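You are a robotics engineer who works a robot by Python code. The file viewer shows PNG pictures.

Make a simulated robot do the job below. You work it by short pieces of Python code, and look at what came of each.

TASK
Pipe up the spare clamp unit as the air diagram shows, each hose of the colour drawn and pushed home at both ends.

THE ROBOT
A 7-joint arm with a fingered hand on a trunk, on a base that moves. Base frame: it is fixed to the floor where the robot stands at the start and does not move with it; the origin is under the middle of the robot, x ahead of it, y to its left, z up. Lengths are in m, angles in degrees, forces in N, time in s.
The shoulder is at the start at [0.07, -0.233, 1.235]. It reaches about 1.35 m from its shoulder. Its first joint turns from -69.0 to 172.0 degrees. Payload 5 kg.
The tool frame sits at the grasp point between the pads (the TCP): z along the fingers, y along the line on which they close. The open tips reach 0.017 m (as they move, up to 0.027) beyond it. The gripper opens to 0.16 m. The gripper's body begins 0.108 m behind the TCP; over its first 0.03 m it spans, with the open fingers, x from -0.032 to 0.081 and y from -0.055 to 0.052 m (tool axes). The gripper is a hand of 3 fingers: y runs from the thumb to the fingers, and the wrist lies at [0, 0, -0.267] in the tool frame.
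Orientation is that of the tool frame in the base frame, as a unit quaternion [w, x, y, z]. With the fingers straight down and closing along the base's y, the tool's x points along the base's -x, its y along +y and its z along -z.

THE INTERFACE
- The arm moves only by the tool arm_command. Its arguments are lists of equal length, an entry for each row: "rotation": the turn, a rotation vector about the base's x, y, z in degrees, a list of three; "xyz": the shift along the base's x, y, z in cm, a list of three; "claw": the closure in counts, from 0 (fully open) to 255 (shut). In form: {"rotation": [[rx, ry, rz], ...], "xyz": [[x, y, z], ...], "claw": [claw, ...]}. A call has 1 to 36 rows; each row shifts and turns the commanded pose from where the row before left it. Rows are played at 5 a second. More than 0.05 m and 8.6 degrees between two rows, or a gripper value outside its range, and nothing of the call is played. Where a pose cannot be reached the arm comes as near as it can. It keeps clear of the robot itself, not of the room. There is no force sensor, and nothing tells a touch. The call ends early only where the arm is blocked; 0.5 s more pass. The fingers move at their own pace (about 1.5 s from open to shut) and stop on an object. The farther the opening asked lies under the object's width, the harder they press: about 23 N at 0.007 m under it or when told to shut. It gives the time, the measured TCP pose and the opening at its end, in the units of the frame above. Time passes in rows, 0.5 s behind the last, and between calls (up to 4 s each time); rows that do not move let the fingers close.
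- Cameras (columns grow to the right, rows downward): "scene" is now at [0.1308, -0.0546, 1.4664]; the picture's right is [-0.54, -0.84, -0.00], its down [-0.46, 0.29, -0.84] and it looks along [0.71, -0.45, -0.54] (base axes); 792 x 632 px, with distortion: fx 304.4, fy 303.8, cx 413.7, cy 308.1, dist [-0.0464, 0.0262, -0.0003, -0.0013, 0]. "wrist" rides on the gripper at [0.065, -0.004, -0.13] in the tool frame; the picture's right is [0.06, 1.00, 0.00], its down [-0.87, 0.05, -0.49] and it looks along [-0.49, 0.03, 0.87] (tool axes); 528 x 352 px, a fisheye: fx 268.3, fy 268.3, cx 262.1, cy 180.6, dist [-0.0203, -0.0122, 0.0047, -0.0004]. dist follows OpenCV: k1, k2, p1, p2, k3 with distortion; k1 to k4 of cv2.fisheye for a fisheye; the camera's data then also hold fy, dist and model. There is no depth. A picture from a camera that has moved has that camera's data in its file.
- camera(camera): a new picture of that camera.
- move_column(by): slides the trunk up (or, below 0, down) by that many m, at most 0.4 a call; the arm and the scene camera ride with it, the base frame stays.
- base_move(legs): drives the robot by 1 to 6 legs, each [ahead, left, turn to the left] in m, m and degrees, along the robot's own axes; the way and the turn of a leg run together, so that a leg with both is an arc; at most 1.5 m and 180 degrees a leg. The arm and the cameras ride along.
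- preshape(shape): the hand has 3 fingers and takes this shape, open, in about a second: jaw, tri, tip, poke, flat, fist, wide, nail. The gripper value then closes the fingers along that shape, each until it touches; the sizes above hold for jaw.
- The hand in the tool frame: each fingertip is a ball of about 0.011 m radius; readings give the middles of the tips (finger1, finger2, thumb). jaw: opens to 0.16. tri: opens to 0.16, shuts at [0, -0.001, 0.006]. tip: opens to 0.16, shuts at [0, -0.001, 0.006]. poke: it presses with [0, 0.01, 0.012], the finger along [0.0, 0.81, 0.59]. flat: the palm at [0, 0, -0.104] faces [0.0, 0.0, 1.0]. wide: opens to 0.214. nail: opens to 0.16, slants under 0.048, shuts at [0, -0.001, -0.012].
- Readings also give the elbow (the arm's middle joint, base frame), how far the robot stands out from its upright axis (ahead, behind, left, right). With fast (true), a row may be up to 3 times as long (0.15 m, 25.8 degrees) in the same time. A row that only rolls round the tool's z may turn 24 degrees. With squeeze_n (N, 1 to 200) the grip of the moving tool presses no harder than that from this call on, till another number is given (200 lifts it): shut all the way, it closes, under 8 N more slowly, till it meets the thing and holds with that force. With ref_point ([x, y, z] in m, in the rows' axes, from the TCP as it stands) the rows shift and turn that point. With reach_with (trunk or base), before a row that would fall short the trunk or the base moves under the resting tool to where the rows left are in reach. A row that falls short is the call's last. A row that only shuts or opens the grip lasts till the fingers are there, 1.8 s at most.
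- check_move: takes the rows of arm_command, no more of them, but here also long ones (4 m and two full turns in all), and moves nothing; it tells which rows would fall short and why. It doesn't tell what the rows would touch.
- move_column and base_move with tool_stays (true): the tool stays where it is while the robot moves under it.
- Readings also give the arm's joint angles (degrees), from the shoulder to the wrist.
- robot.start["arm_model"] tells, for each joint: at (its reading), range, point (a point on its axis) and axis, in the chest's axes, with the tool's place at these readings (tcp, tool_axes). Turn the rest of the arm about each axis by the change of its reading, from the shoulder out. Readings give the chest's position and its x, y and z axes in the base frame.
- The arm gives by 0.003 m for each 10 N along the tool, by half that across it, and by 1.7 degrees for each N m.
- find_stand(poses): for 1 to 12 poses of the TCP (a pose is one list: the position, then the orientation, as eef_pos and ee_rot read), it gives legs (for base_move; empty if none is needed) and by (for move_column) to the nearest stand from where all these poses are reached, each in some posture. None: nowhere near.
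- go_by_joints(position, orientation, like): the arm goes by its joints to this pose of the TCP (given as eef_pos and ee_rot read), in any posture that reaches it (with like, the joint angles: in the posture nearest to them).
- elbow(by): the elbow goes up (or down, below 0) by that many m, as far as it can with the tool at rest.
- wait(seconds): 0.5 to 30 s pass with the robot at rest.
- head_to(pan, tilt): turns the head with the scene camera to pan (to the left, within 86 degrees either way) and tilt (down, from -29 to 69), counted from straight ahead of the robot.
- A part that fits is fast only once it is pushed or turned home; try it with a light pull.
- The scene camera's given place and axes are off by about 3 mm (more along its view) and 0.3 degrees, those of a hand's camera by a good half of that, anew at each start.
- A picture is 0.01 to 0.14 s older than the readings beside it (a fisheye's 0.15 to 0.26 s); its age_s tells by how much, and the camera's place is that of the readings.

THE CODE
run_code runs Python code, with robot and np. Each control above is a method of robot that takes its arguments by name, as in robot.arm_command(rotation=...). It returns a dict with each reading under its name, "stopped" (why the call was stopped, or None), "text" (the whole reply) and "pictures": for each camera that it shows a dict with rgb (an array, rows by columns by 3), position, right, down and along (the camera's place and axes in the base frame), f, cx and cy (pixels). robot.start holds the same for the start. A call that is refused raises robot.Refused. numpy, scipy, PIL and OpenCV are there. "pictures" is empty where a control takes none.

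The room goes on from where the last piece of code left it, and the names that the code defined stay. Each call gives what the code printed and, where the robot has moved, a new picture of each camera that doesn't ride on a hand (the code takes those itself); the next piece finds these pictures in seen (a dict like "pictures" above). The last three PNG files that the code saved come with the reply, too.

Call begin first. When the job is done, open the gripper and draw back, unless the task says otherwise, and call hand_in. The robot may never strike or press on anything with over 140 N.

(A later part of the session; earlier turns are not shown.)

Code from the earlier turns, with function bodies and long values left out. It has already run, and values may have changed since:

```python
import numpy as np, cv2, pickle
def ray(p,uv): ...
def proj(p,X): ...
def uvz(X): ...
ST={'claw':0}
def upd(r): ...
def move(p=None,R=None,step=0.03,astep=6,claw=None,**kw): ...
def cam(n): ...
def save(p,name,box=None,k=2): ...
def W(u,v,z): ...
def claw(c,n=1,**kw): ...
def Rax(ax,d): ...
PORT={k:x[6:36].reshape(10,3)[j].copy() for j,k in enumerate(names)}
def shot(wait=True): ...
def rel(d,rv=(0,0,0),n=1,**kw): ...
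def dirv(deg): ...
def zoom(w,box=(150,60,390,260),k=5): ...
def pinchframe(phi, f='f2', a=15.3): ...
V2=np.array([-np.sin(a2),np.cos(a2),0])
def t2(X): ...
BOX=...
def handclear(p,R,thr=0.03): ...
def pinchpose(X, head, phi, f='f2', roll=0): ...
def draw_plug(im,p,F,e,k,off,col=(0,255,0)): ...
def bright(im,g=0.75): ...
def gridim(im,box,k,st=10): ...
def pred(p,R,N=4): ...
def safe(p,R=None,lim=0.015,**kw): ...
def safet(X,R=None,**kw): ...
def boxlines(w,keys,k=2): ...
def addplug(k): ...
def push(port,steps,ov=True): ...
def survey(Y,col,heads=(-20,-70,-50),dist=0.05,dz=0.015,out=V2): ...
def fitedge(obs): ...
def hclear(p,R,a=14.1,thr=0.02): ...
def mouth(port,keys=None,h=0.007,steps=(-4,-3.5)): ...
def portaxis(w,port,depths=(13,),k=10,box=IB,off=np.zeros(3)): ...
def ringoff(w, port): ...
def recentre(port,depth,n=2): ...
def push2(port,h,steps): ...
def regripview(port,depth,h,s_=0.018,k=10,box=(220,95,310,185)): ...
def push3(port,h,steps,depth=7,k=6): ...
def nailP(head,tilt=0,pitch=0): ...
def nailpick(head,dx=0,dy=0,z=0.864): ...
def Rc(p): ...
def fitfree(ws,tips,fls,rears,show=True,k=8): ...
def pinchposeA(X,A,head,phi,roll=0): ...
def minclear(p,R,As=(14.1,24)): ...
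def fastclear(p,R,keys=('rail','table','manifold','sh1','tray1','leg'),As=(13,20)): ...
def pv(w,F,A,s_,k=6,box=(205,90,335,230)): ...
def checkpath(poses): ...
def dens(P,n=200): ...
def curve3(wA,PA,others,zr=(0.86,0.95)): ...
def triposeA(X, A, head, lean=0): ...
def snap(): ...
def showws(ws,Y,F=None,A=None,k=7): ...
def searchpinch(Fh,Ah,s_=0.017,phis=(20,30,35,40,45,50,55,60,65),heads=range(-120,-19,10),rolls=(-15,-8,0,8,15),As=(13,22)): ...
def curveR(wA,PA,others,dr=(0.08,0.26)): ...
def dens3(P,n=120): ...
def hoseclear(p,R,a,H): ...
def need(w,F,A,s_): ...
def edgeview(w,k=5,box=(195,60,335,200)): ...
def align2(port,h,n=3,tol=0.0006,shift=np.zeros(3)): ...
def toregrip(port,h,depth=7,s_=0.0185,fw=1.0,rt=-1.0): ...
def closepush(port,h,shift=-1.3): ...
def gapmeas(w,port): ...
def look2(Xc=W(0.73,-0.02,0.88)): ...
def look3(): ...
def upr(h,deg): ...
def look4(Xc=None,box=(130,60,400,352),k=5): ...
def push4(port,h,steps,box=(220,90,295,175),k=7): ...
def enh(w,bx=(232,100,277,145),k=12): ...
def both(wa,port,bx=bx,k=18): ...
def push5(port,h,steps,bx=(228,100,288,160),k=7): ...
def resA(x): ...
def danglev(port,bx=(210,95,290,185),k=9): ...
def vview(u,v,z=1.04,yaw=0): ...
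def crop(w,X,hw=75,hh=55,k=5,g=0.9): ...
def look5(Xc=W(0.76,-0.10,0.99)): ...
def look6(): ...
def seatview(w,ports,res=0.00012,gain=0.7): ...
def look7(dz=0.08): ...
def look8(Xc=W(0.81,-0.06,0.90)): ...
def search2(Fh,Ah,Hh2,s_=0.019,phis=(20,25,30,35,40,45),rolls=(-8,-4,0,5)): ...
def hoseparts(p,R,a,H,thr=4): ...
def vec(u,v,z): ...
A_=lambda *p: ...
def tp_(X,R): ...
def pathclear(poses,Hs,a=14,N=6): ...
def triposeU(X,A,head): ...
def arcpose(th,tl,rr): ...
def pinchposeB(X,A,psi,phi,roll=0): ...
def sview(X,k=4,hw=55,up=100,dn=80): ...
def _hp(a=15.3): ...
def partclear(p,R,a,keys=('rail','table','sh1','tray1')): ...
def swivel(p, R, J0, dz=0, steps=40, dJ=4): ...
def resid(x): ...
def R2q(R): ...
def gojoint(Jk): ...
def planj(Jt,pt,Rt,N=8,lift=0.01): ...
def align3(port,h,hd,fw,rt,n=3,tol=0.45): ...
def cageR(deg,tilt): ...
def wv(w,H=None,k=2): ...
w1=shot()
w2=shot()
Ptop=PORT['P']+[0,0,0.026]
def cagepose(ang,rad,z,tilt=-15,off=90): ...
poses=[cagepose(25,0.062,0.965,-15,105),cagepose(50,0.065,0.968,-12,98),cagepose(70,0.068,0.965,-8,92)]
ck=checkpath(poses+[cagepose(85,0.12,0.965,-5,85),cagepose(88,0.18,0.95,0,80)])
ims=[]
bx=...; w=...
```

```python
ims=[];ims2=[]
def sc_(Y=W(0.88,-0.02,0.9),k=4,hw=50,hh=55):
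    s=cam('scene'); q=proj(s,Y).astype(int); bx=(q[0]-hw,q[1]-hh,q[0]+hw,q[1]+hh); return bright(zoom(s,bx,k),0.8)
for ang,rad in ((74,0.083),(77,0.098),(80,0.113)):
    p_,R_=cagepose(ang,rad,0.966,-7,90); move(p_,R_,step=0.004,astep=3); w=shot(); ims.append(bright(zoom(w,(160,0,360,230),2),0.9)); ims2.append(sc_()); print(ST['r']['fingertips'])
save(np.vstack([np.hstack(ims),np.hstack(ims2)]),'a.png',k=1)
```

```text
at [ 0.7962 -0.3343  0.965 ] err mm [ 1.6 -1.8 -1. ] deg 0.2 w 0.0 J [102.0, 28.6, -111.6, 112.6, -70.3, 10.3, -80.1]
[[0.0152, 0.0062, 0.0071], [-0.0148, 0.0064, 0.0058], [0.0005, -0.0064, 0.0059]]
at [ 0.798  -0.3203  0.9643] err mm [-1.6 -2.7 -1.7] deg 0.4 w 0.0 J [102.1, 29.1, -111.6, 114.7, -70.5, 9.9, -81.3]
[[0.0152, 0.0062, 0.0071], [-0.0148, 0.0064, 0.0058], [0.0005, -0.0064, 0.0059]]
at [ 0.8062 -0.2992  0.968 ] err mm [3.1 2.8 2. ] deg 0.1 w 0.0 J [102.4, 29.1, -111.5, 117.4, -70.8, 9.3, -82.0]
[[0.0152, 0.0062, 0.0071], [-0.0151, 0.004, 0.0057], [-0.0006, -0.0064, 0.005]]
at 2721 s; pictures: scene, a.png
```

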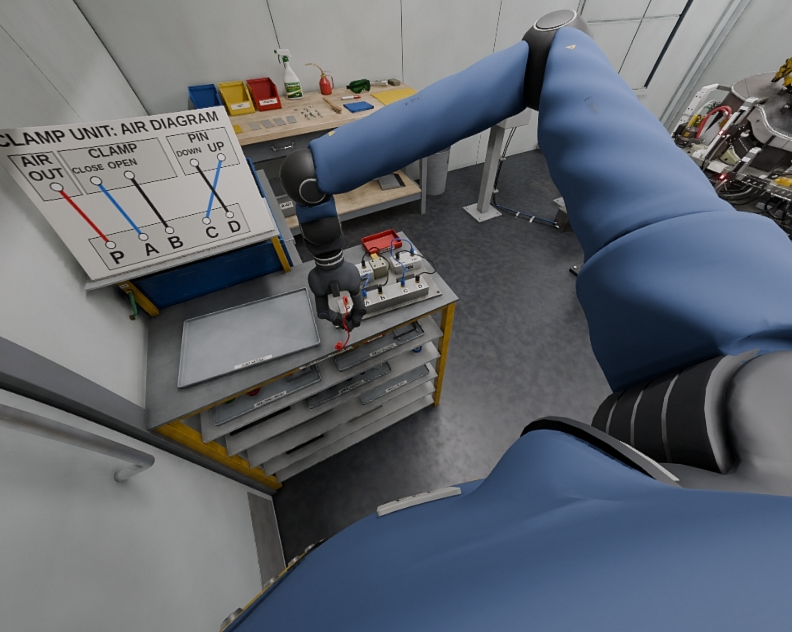

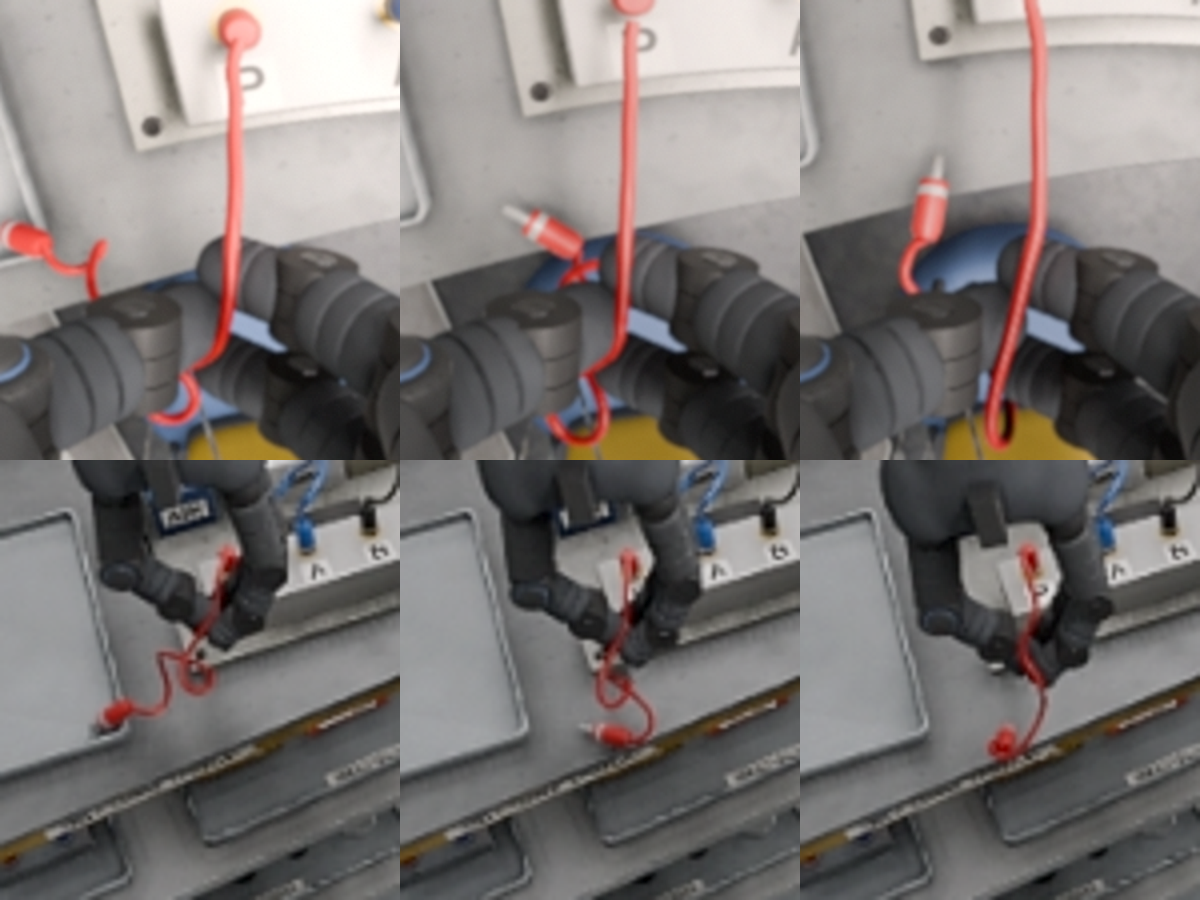

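```python
ims=[];ims2=[]
for ang,rad in ((83,0.135),(85,0.157),(86,0.178)):
    p_,R_=cagepose(ang,rad,0.962,-5,88); move(p_,R_,step=0.005,astep=3); w=shot(); ims.append(bright(zoom(w,(160,0,360,260),2),0.9)); ims2.append(sc_(W(0.86,0.04,0.9))); print(ST['r']['fingertips'])
save(np.vstack([np.hstack(ims),np.hstack(ims2)]),'a.png',k=1)
```

```text
at [ 0.8074 -0.2789  0.9612] err mm [-1.1  0.9 -0.8] deg 0.2 w 0.0 J [102.3, 29.6, -112.4, 120.9, -70.0, 5.8, -80.3]
[[0.0152, 0.0062, 0.0071], [-0.0151, 0.004, 0.0057], [-0.0006, -0.0064, 0.005]]
at [ 0.8129 -0.2599  0.9622] err mm [-1.2 -2.   0.2] deg 0.4 w 0.0 J [102.3, 30.0, -112.2, 123.8, -70.2, 4.6, -79.8]
[[0.0151, 0.0048, 0.0067], [-0.0151, 0.004, 0.0057], [-0.0005, -0.0068, 0.0041]]
at [ 0.8217 -0.2363  0.9605] err mm [ 1.   1.4 -1.5] deg 0.4 w 0.0 J [102.0, 29.9, -111.9, 126.6, -70.5, 3.9, -78.5]
[[0.0151, 0.0048, 0.0067], [-0.0151, 0.004, 0.0057], [-0.0005, -0.0068, 0.0041]]
at 2733 s; pictures: scene, a.png
```

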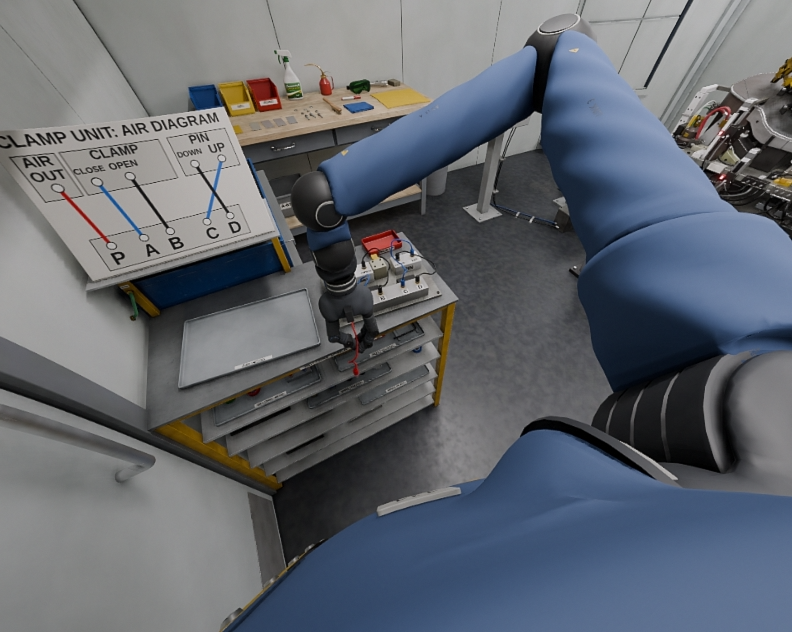

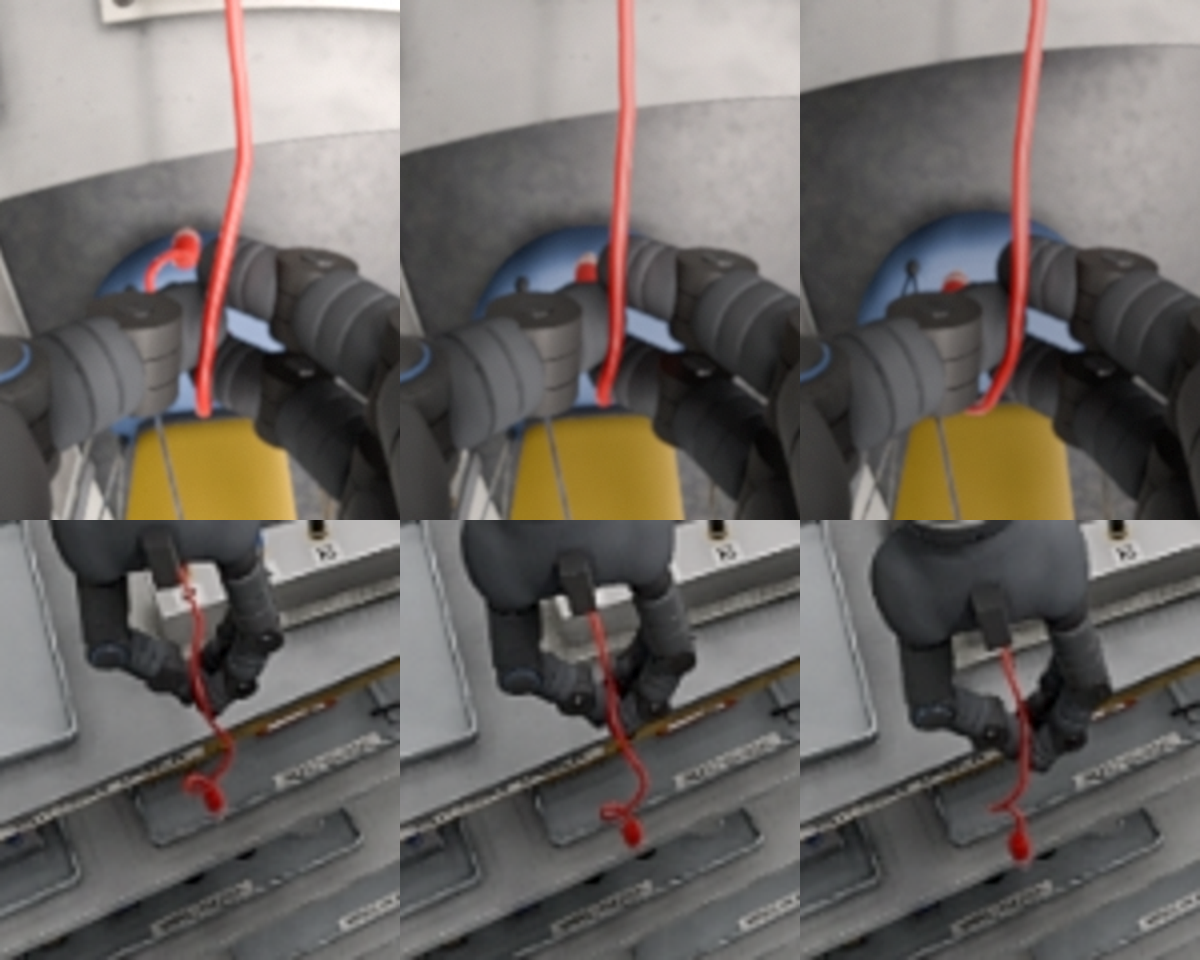

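```python
ims=[];ims2=[]
for ang,rad,z in ((87,0.19,0.92),(88,0.21,0.905),(88,0.228,0.90)):
    p_,R_=cagepose(ang,rad,z,-5,86); safe(p_,R_,step=0.007,astep=3); w=shot(); ims.append(bright(zoom(w,(160,0,360,260),2),0.9)); ims2.append(sc_(W(0.85,0.11,0.87),k=8,hw=25,hh=35)); print(ST['r']['fingertips'])
save(np.vstack([np.hstack(ims),np.hstack(ims2)]),'a.png',k=1)
```

```text
at [ 0.8233 -0.226   0.9212] err mm [ 0.4 -0.5  1.2] deg 0.5 w 0.0 J [97.8, 29.8, -113.9, 126.2, -68.9, -1.7, -78.3]
[[0.0151, 0.0048, 0.0067], [-0.0151, 0.004, 0.0057], [-0.0006, -0.0062, 0.0049]]
at [ 0.8293 -0.2062  0.9046] err mm [ 1.5 -0.4 -0.4] deg 0.8 w 0.0 J [96.1, 29.8, -114.6, 127.9, -68.5, -4.4, -76.8]
[[0.0151, 0.0048, 0.0067], [-0.0151, 0.004, 0.0057], [-0.0006, -0.0062, 0.0049]]
at [ 0.8325 -0.1887  0.8998] err mm [-2.5  0.6 -0.2] deg 0.4 w 0.0 J [95.6, 29.6, -114.9, 129.5, -68.8, -5.2, -76.2]
[[0.0151, 0.0048, 0.0067], [-0.0151, 0.004, 0.0057], [-0.0006, -0.0062, 0.0049]]
at 2741 s; pictures: scene, a.png
```

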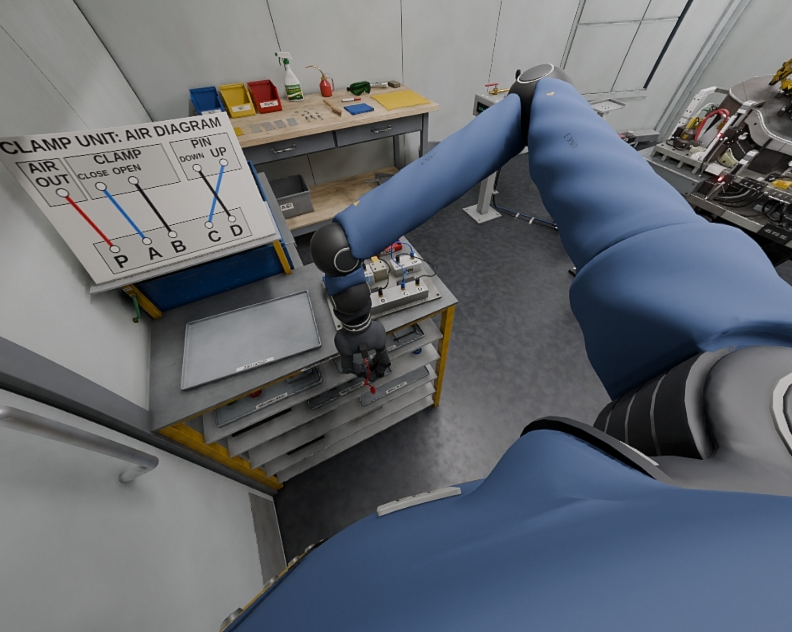

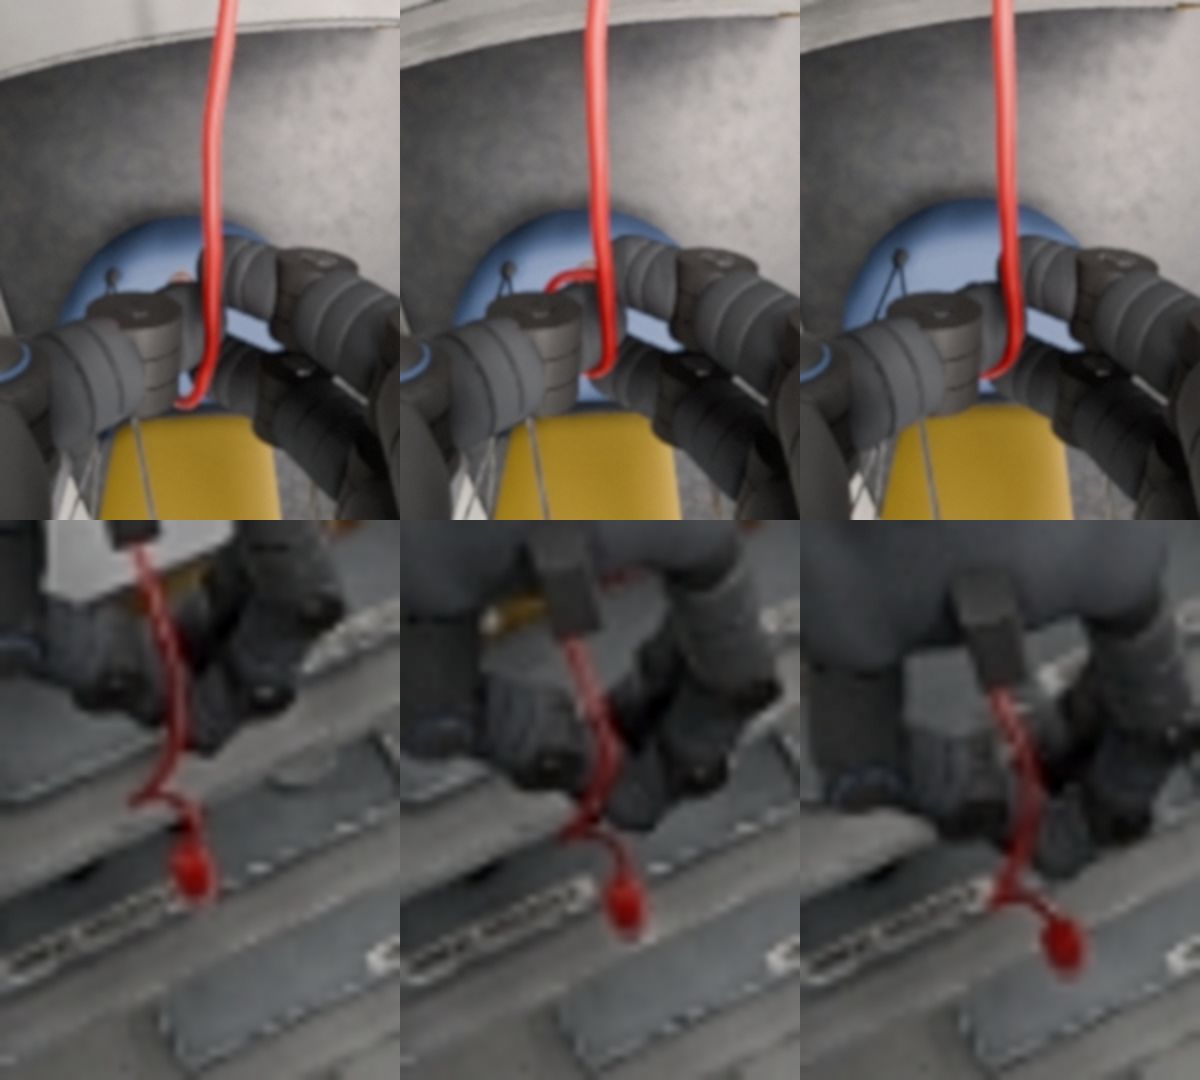

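```python
ims=[];ims2=[]
for ang,rad,z in ((88,0.24,0.897),(88,0.252,0.894)):
    p_,R_=cagepose(ang,rad,z,-5,86); safe(p_,R_,step=0.004,astep=3); w=shot(); ims.append(bright(zoom(w,(160,0,360,260),2),0.9)); ims2.append(sc_(W(0.85,0.15,0.87),k=8,hw=25,hh=35)); print(ST['r']['fingertips'])
save(np.vstack([np.hstack(ims),np.hstack(ims2)]),'a.png',k=1)
```

```text
at [ 0.8412 -0.1777  0.8978] err mm [1.4 0.6 0.8] deg 0.3 w 0.0 J [96.0, 29.0, -115.3, 130.9, -68.3, -5.5, -73.8]
[[0.0151, 0.0048, 0.0067], [-0.0151, 0.004, 0.0057], [-0.0006, -0.0062, 0.0049]]
at [ 0.8451 -0.1681  0.895 ] err mm [ 0.5 -0.8  1. ] deg 0.4 w 0.0 J [95.4, 29.2, -115.4, 132.2, -68.0, -6.9, -73.0]
[[0.0151, 0.0048, 0.0067], [-0.0151, 0.004, 0.0057], [-0.0006, -0.0062, 0.0049]]
at 2744 s; pictures: scene, a.png
```

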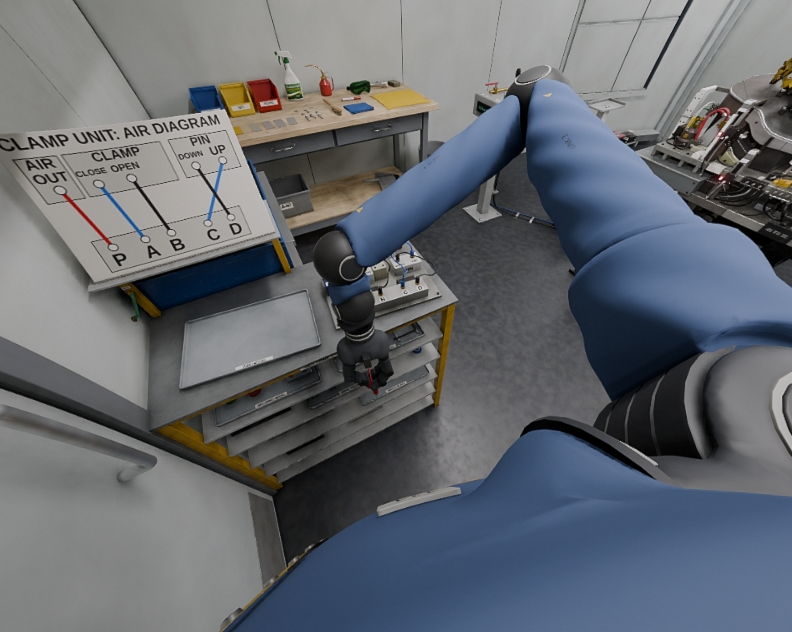

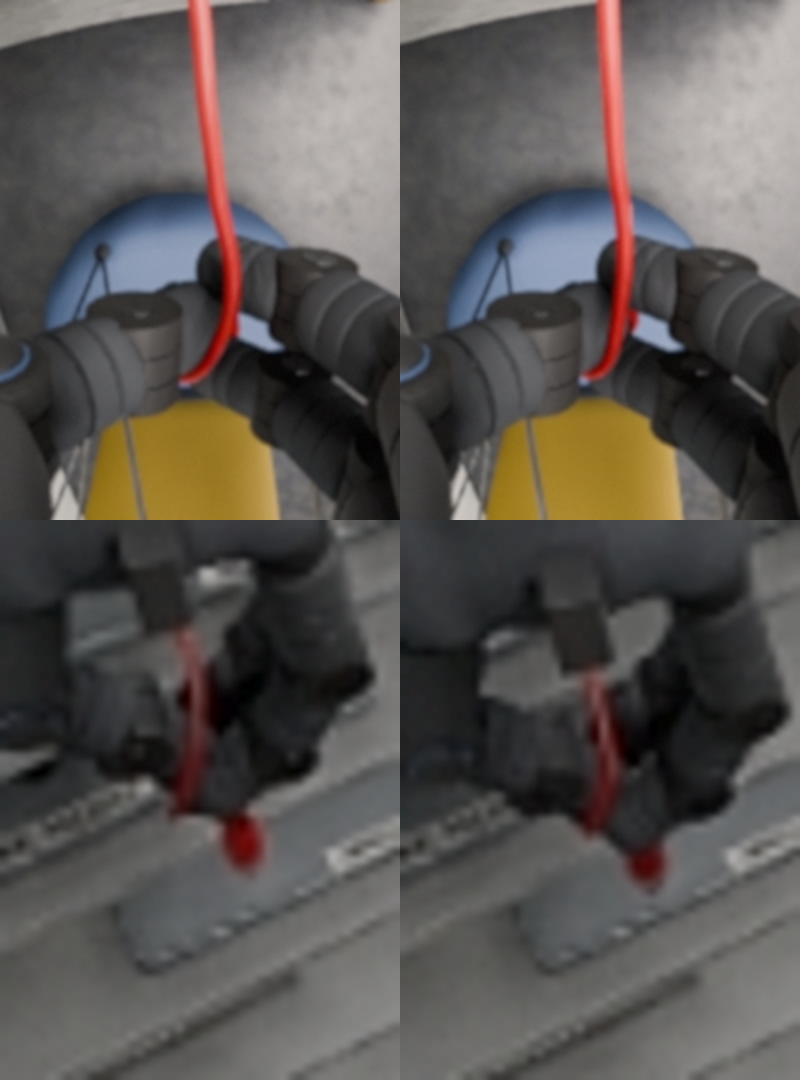

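```python
poses=[cagepose(89,0.238,0.85,-3,85),cagepose(90,0.208,0.80,0,84)]
ck=checkpath(poses); print(ck)
if ck.startswith('every'):
    for p_,R_ in poses: safe(p_,R_,step=0.008,astep=3)
    w1=shot(); s1=sc_(W(0.84,0.10,0.8),k=8,hw=25,hh=35)
    claw(236); claw(215); w2=shot(); s2=sc_(W(0.84,0.10,0.8),k=8,hw=25,hh=35); claw(180,n=3); w3=shot(); s3=sc_(W(0.84,0.08,0.8),k=8,hw=25,hh=35)
    save(np.vstack([np.hstack([bright(zoom(w,(160,0,360,260),2),0.9) for w in (w1,w2,w3)]),np.hstack([s1,s2,s3])]),'a.png',k=1)
```

```text
every row is in reach
at [ 0.8356 -0.1787  0.8475] err mm [ 0.4 -0.2 -2.5] deg 0.3 w 0.0 J [92.1, 28.3, -118.2, 129.1, -66.8, -12.8, -75.8]
at [ 0.8178 -0.2058  0.802 ] err mm [-2.5 -0.9  2. ] deg 0.4 w 0.0 J [88.6, 28.7, -119.9, 124.4, -64.7, -18.4, -80.9]
claw 236 w 0.0112 [[0.016, 0.0163, 0.0057], [-0.015, 0.0161, 0.0064], [0.0004, -0.0174, 0.0052]]
claw 215 w 0.0248 [[0.0153, 0.0227, 0.0061], [-0.0148, 0.0226, 0.0066], [0.0, -0.0255, 0.0047]]
claw 180 w 0.0464 [[0.0148, 0.0334, 0.0072], [-0.0152, 0.0338, 0.0069], [0.0004, -0.0366, 0.0045]]
at 2753 s; pictures: scene, a.png
```

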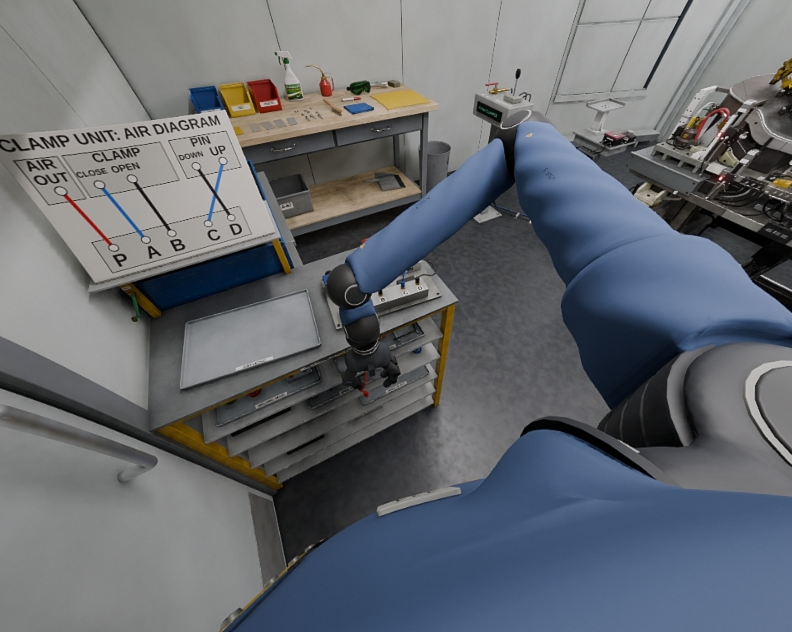

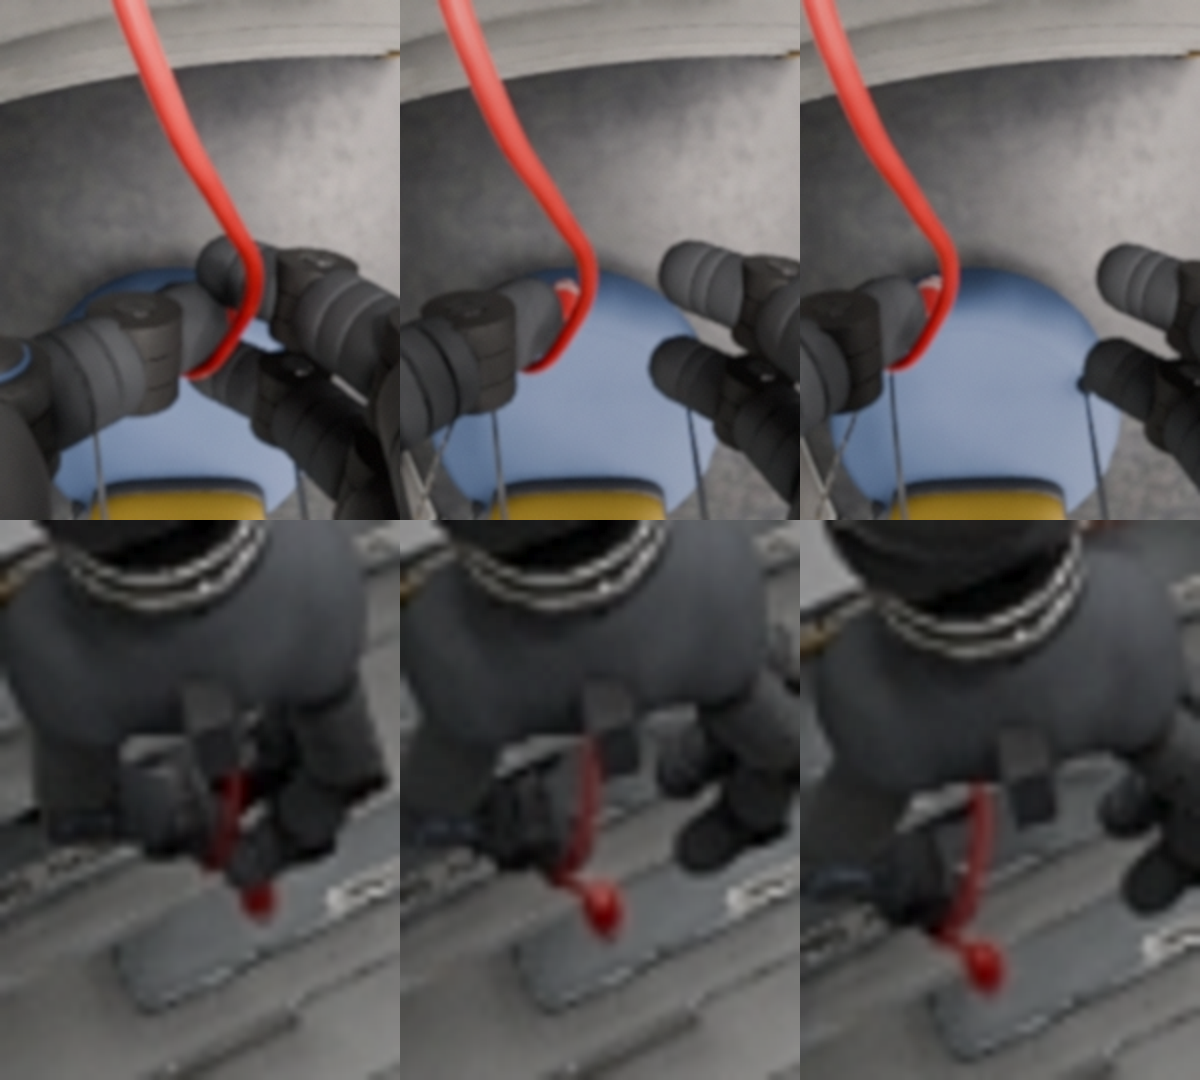

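```python
Xt=ST['p']+ST['R']@np.array(ST['r']['fingertips'][2]); print(uvz(Xt))
R1_=Rax(V2,-30)@ST['R']; print(uvz(R1_[:,2]),uvz(ST['R'][:,2]))
if uvz(R1_[:,2])[0]<0: R1_=Rax(V2,30)@ST['R']
p1=Xt+vec(0,-0.005,-0.008)-R1_@np.array(ST['r']['fingertips'][2]) if False else Xt+W(0,-0.005,-0.008)-R1_@np.array(ST['r']['fingertips'][2])
ck=checkpath([(p1,R1_)]); print(ck,pred(p1,R1_))
if ck.startswith('every'):
    safe(p1,R1_,step=0.008,astep=4); w1=shot(); s1=sc_(W(0.86,0.08,0.8),k=8,hw=25,hh=35)
    claw(140,n=2); w2=shot(); s2=sc_(W(0.86,0.08,0.8),k=8,hw=25,hh=35)
    save(np.vstack([np.hstack([bright(zoom(w,(120,0,320,260),2),0.9) for w in (w1,w2)]),np.hstack([s1,s2])]),'a.png',k=1)
```

```text
[0.873  0.1041 0.7979]
[ 0.5017  0.0331 -0.8644] [ 0.0036 -0.0052 -1.    ]
every row is in reach ({'h_table': 0.008}, array([  78.,   50., -117.,  121.,  -34.,   -9., -114.]))
pred {'h_table': 0.008} [  78.   50. -117.  121.  -34.   -9. -114.]
at [ 0.8191 -0.2086  0.7752] err mm [ 0.3  2.7 -0.4] deg 0.5 w 0.047 J [77.8, 49.4, -116.7, 121.3, -35.1, -10.2, -113.6]
claw 140 w 0.0711 [[0.0149, 0.0468, 0.0058], [-0.0152, 0.0465, 0.0072], [-0.0008, -0.0474, 0.005]]
at 2757 s; pictures: scene, a.png
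```

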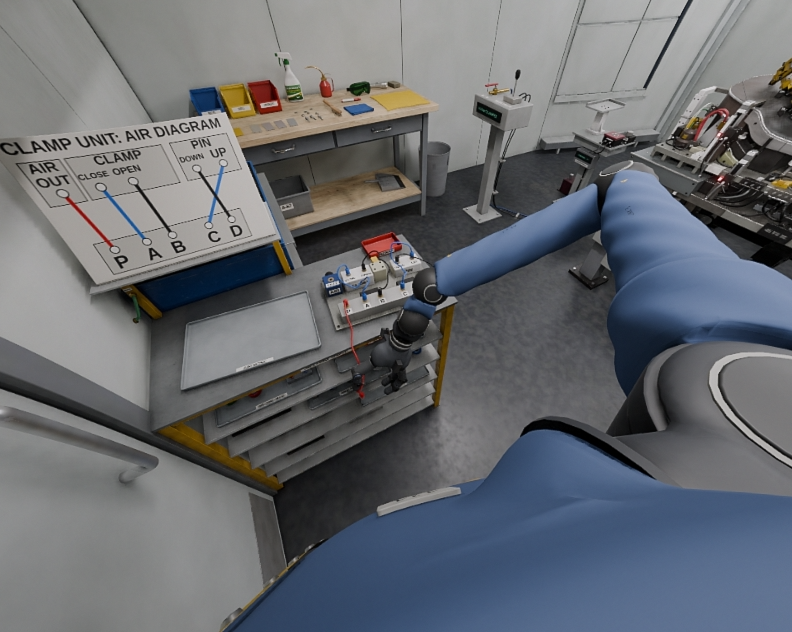

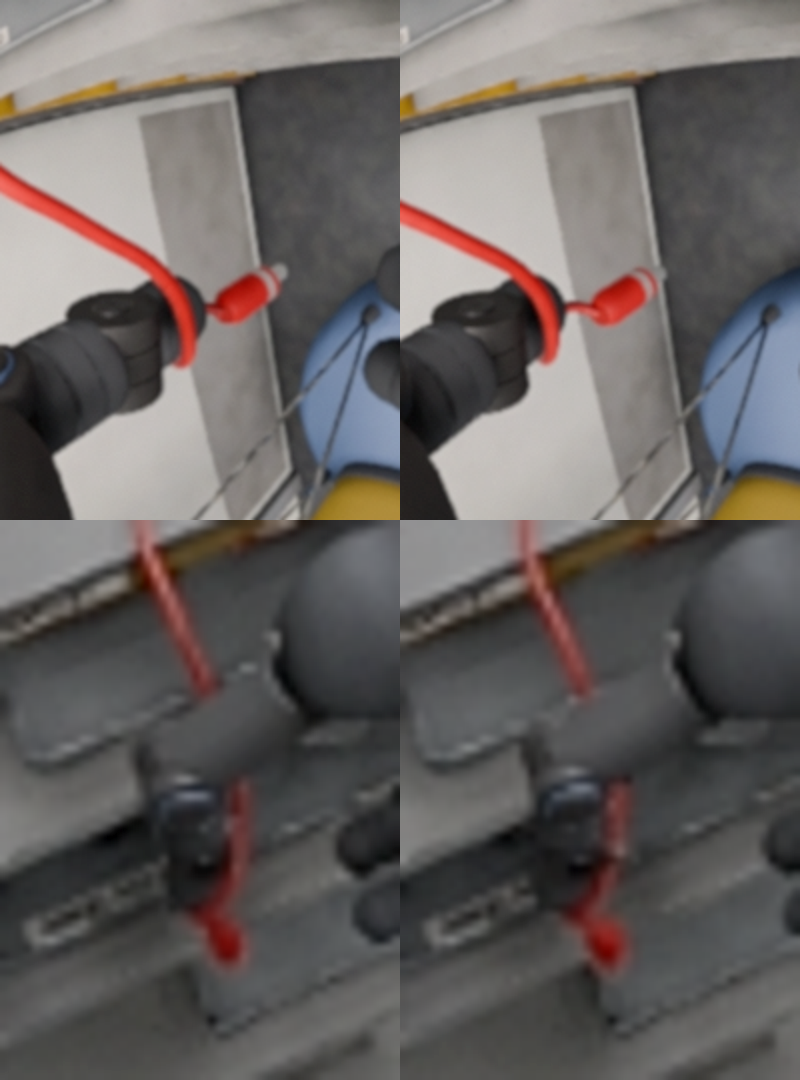

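```python
r=upd(robot.arm_command(rotation=[[0,0,0]]*3,xyz=[list(W(0.012,0.0,0.035)*100),[0,0,0],[0,0,0]],claw=[140]*3))
w1=shot(); s1=sc_(W(0.86,0.06,0.8),k=8,hw=30,hh=35)
save(np.hstack([cv2.resize(w1['rgb'],(840,560),interpolation=cv2.INTER_CUBIC),s1]),'a.png',k=1)
```

```text
at 2760 s; pictures: scene, a.png
```

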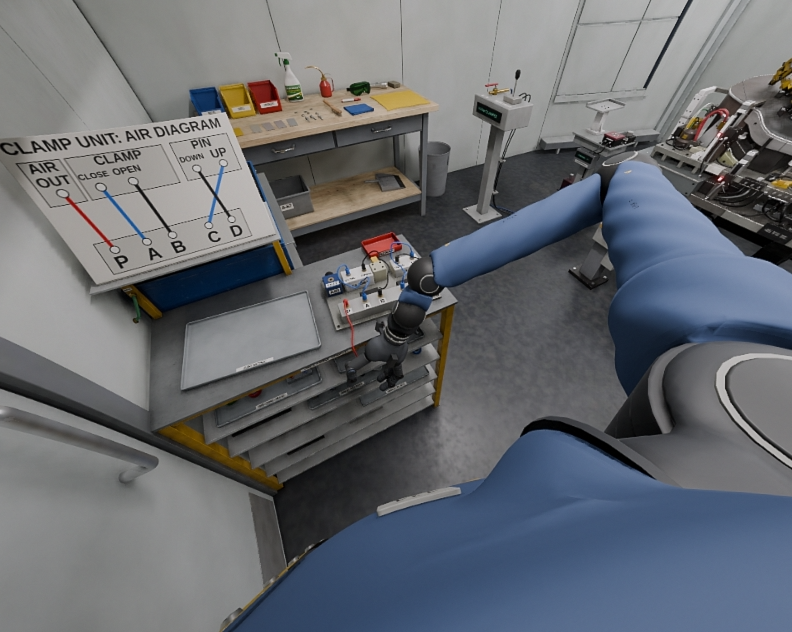

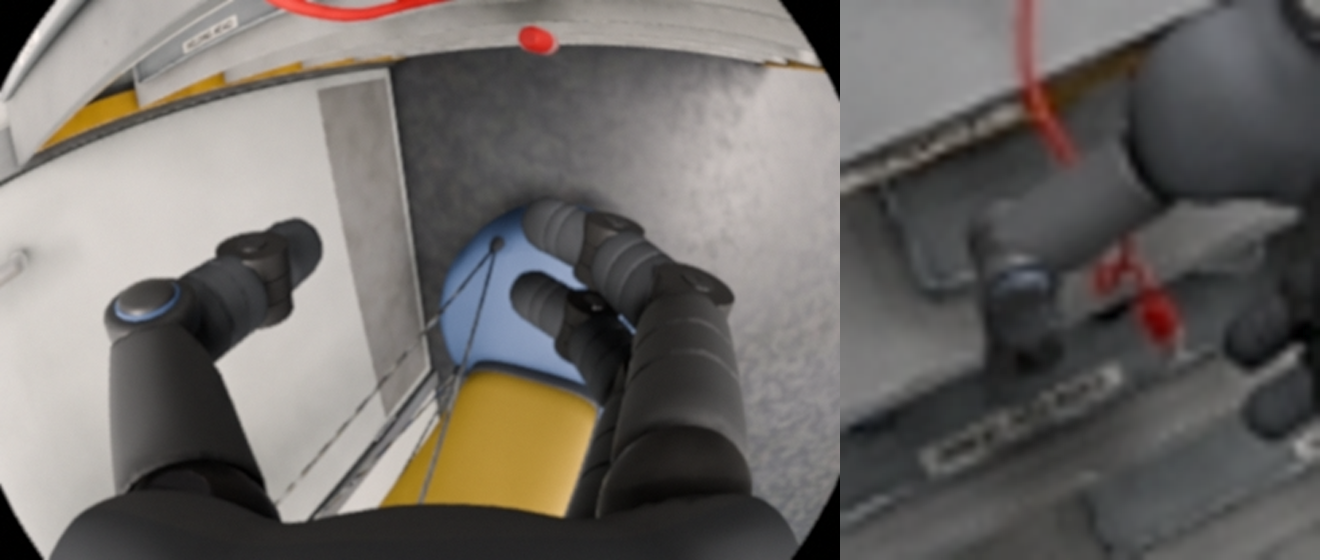

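```python
PHI=32; c,e,l,n=pinchframe(PHI,'f1')
def go(poses,**kw):
    ck=checkpath(poses)
    if not ck.startswith('every'): raise RuntimeError(ck)
    for p_,R_ in poses: safe(p_,R_,**kw)
p1=ST['p']+W(-0.01,0.05,0.03); 
pa,Ra=pinchpose(W(0.82,0.135,0.80),-15,PHI,'f1'); pb,Rb=pinchpose(W(0.805,0.10,0.755),-55,40,'f1')
go([(p1,ST['R']),(pa,Ra),(pb,Rb)],step=0.02,astep=6)
w=shot(); save(w['rgb'],'b.png',k=2)
```

```text
at [ 0.8408 -0.1636  0.8389] err mm [1.7 0.6 0.7] deg 0.2 w 0.0714 J [81.0, 52.6, -115.5, 131.3, -39.0, -13.7, -107.6]
at [ 0.8123 -0.1787  0.8078] err mm [-0.9  0.4 -0.4] deg 0.3 w 0.0714 J [70.7, 57.7, -109.3, 130.0, -33.3, -21.3, 6.3]
at [ 0.7829 -0.2037  0.7623] err mm [-0.3  0.9 -1.3] deg 0.5 w 0.0714 J [53.3, 58.6, -107.6, 130.1, -0.7, -48.3, 11.1]
at 2772 s; pictures: scene, b.png
```

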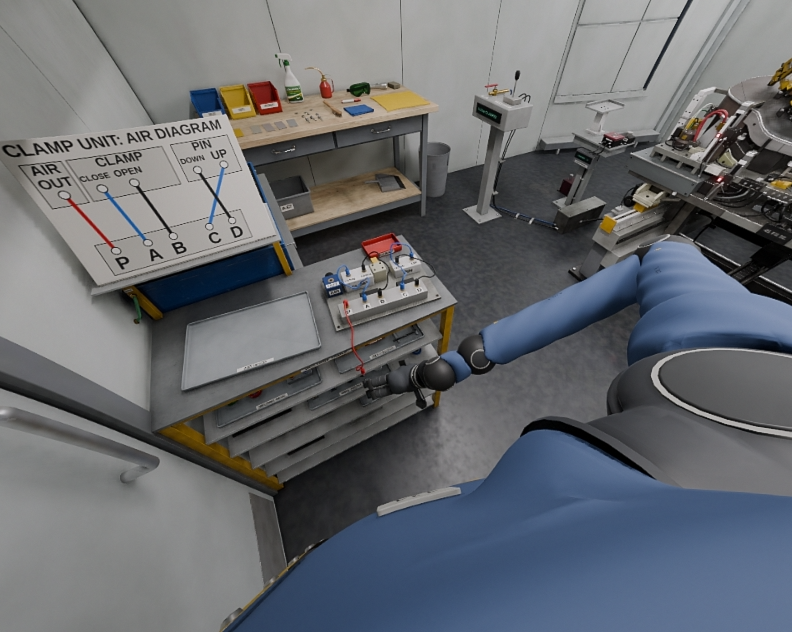

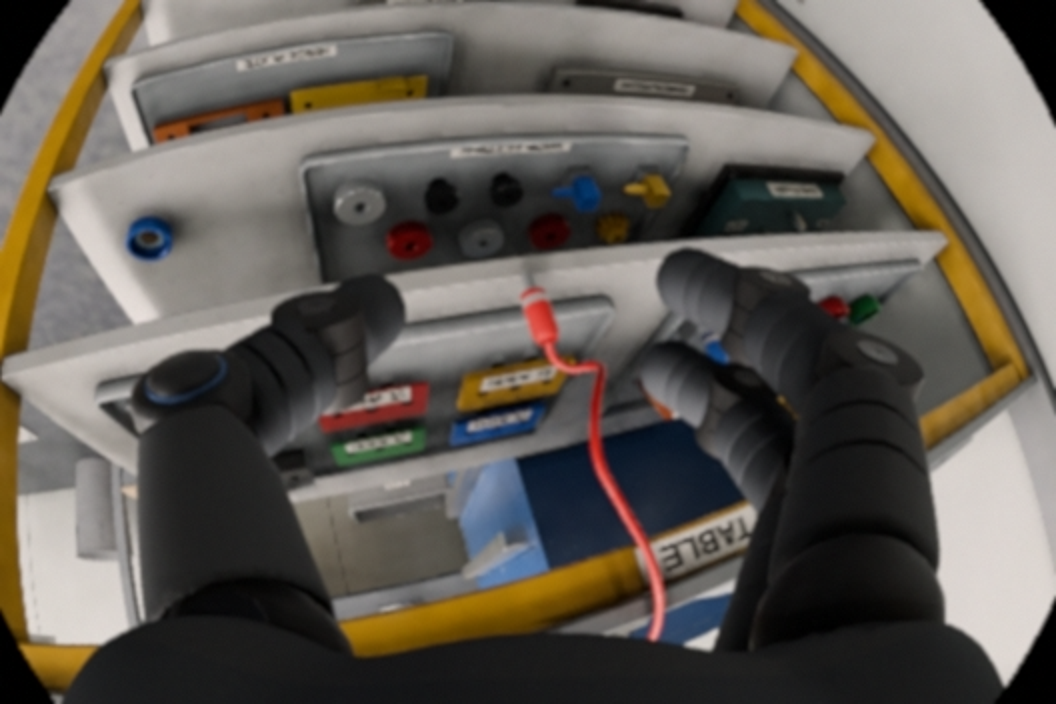

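```python
d=ray(w,np.array([269.,157])); t_=(0.025-uvz(w['position'])[1])/uvz(d)[1]; Y=w['position']+d*t_; print(uvz(Y),BOX['sh1'][1:],BOX['tray1'][1:],t2(Y))
ws=[w]
PHI=40; c,e,l,n=pinchframe(PHI,'f1')
for h,ex in ((-20,0.035),(-80,0.0)):
    p_,R_=pinchpose(Y-dirv(h)*0.06+V2*ex+[0,0,0.015],h,PHI,'f1'); print(handclear(p_,R_))
    go([(p_,R_)],step=0.02,astep=6); ws.append(shot())
showws(ws,Y)
```

```text
[0.8447 0.025  0.7177] ([0.533, -0.45, 0.665], [1.4, -0.069, 0.683]) ([0.565, -0.35, 0.68], [1.3, -0.1, 0.7]) [ 0.8441 -0.0399  0.7177]
{}
at [ 0.7582 -0.2153  0.7416] err mm [-1.7  1.3  0.3] deg 0.2 w 0.0715 J [64.1, 60.7, -110.5, 119.5, -17.6, -12.5, -5.1]
{}
at [ 0.8049 -0.2283  0.7414] err mm [1.1 0.5 0.1] deg 0.2 w 0.0715 J [47.8, 47.1, -108.7, 127.8, 23.5, -72.1, 10.7]
at 2777 s; pictures: scene, a.png
```

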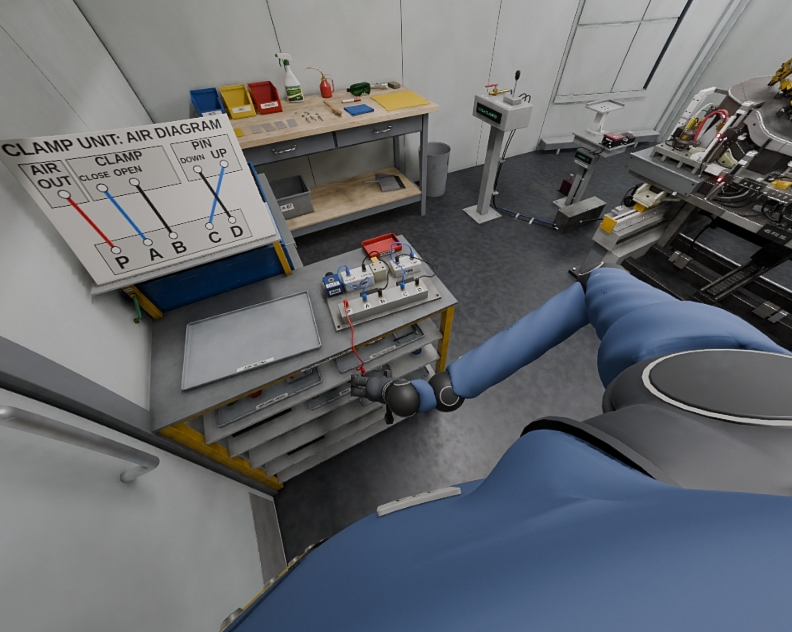

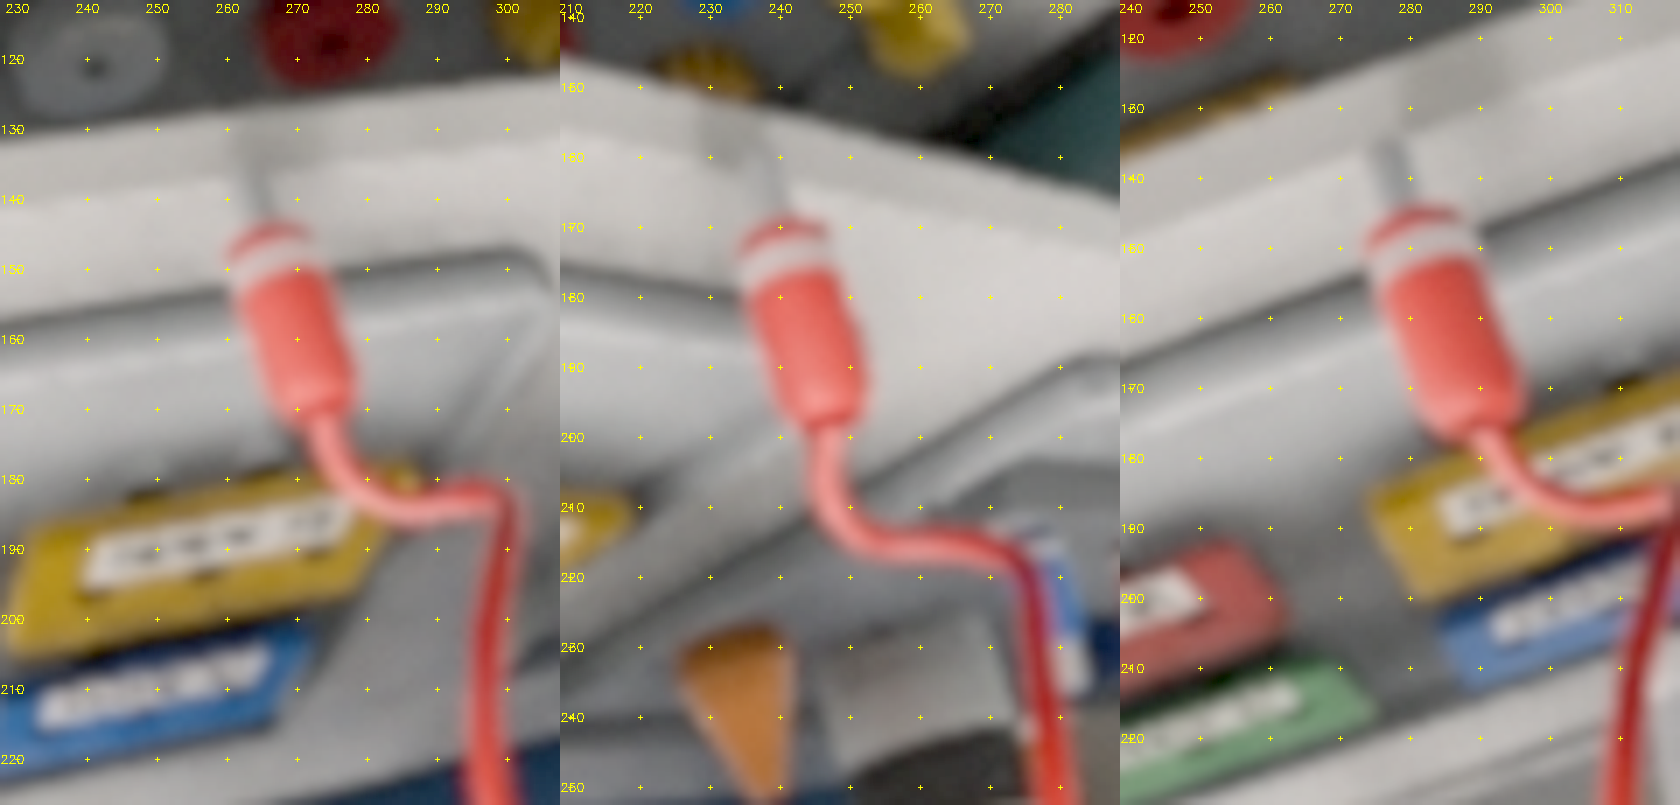

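```python
Fh,Ah=fitfree(ws,[(263,136),(237,161),(276.3,136.5)],[(266,148),(240.2,173),(280.8,149.3)],[(273.3,170.5),(246.5,197.5),(290,175)],show=False)
ims=[]
for w_ in ws:
    q=proj(w_,Fh-Ah*0.03).astype(int); bx=(q[0]-30,q[1]-50,q[0]+80,min(351,q[1]+160)); bx=(bx[0],bx[3]-210,bx[2],bx[3]); im=bright(zoom(w_,bx,5),0.7); draw_plug(im,w_,Fh,Ah,5,bx[:2]); ims.append(gridim(im,bx,5))
save(np.hstack(ims),'a.png',k=1)
```

```text
T [0.8499 0.0157 0.6888] [array([-0.5,  1. ]), array([0.4, 0.8]), array([-0.5, -1.8])] 
F [0.8494 0.0154 0.7022] [array([-0.2,  0.3]), array([0.2, 1.3]), array([-0.7, -1.5])] 
B [0.8491 0.0148 0.7268] [array([-0.3,  0. ]), array([0.3, 1.5]), array([-0.5, -1.4])] 0.03801488811527802
F [0.8498 0.0147 0.7014] [ 0.8484 -0.0505  0.7014] A [ 0.0387 -0.0233 -0.999 ] tilt 2.588233937289194 rms 0.79850269733163
at 2777 s; pictures: a.png
```

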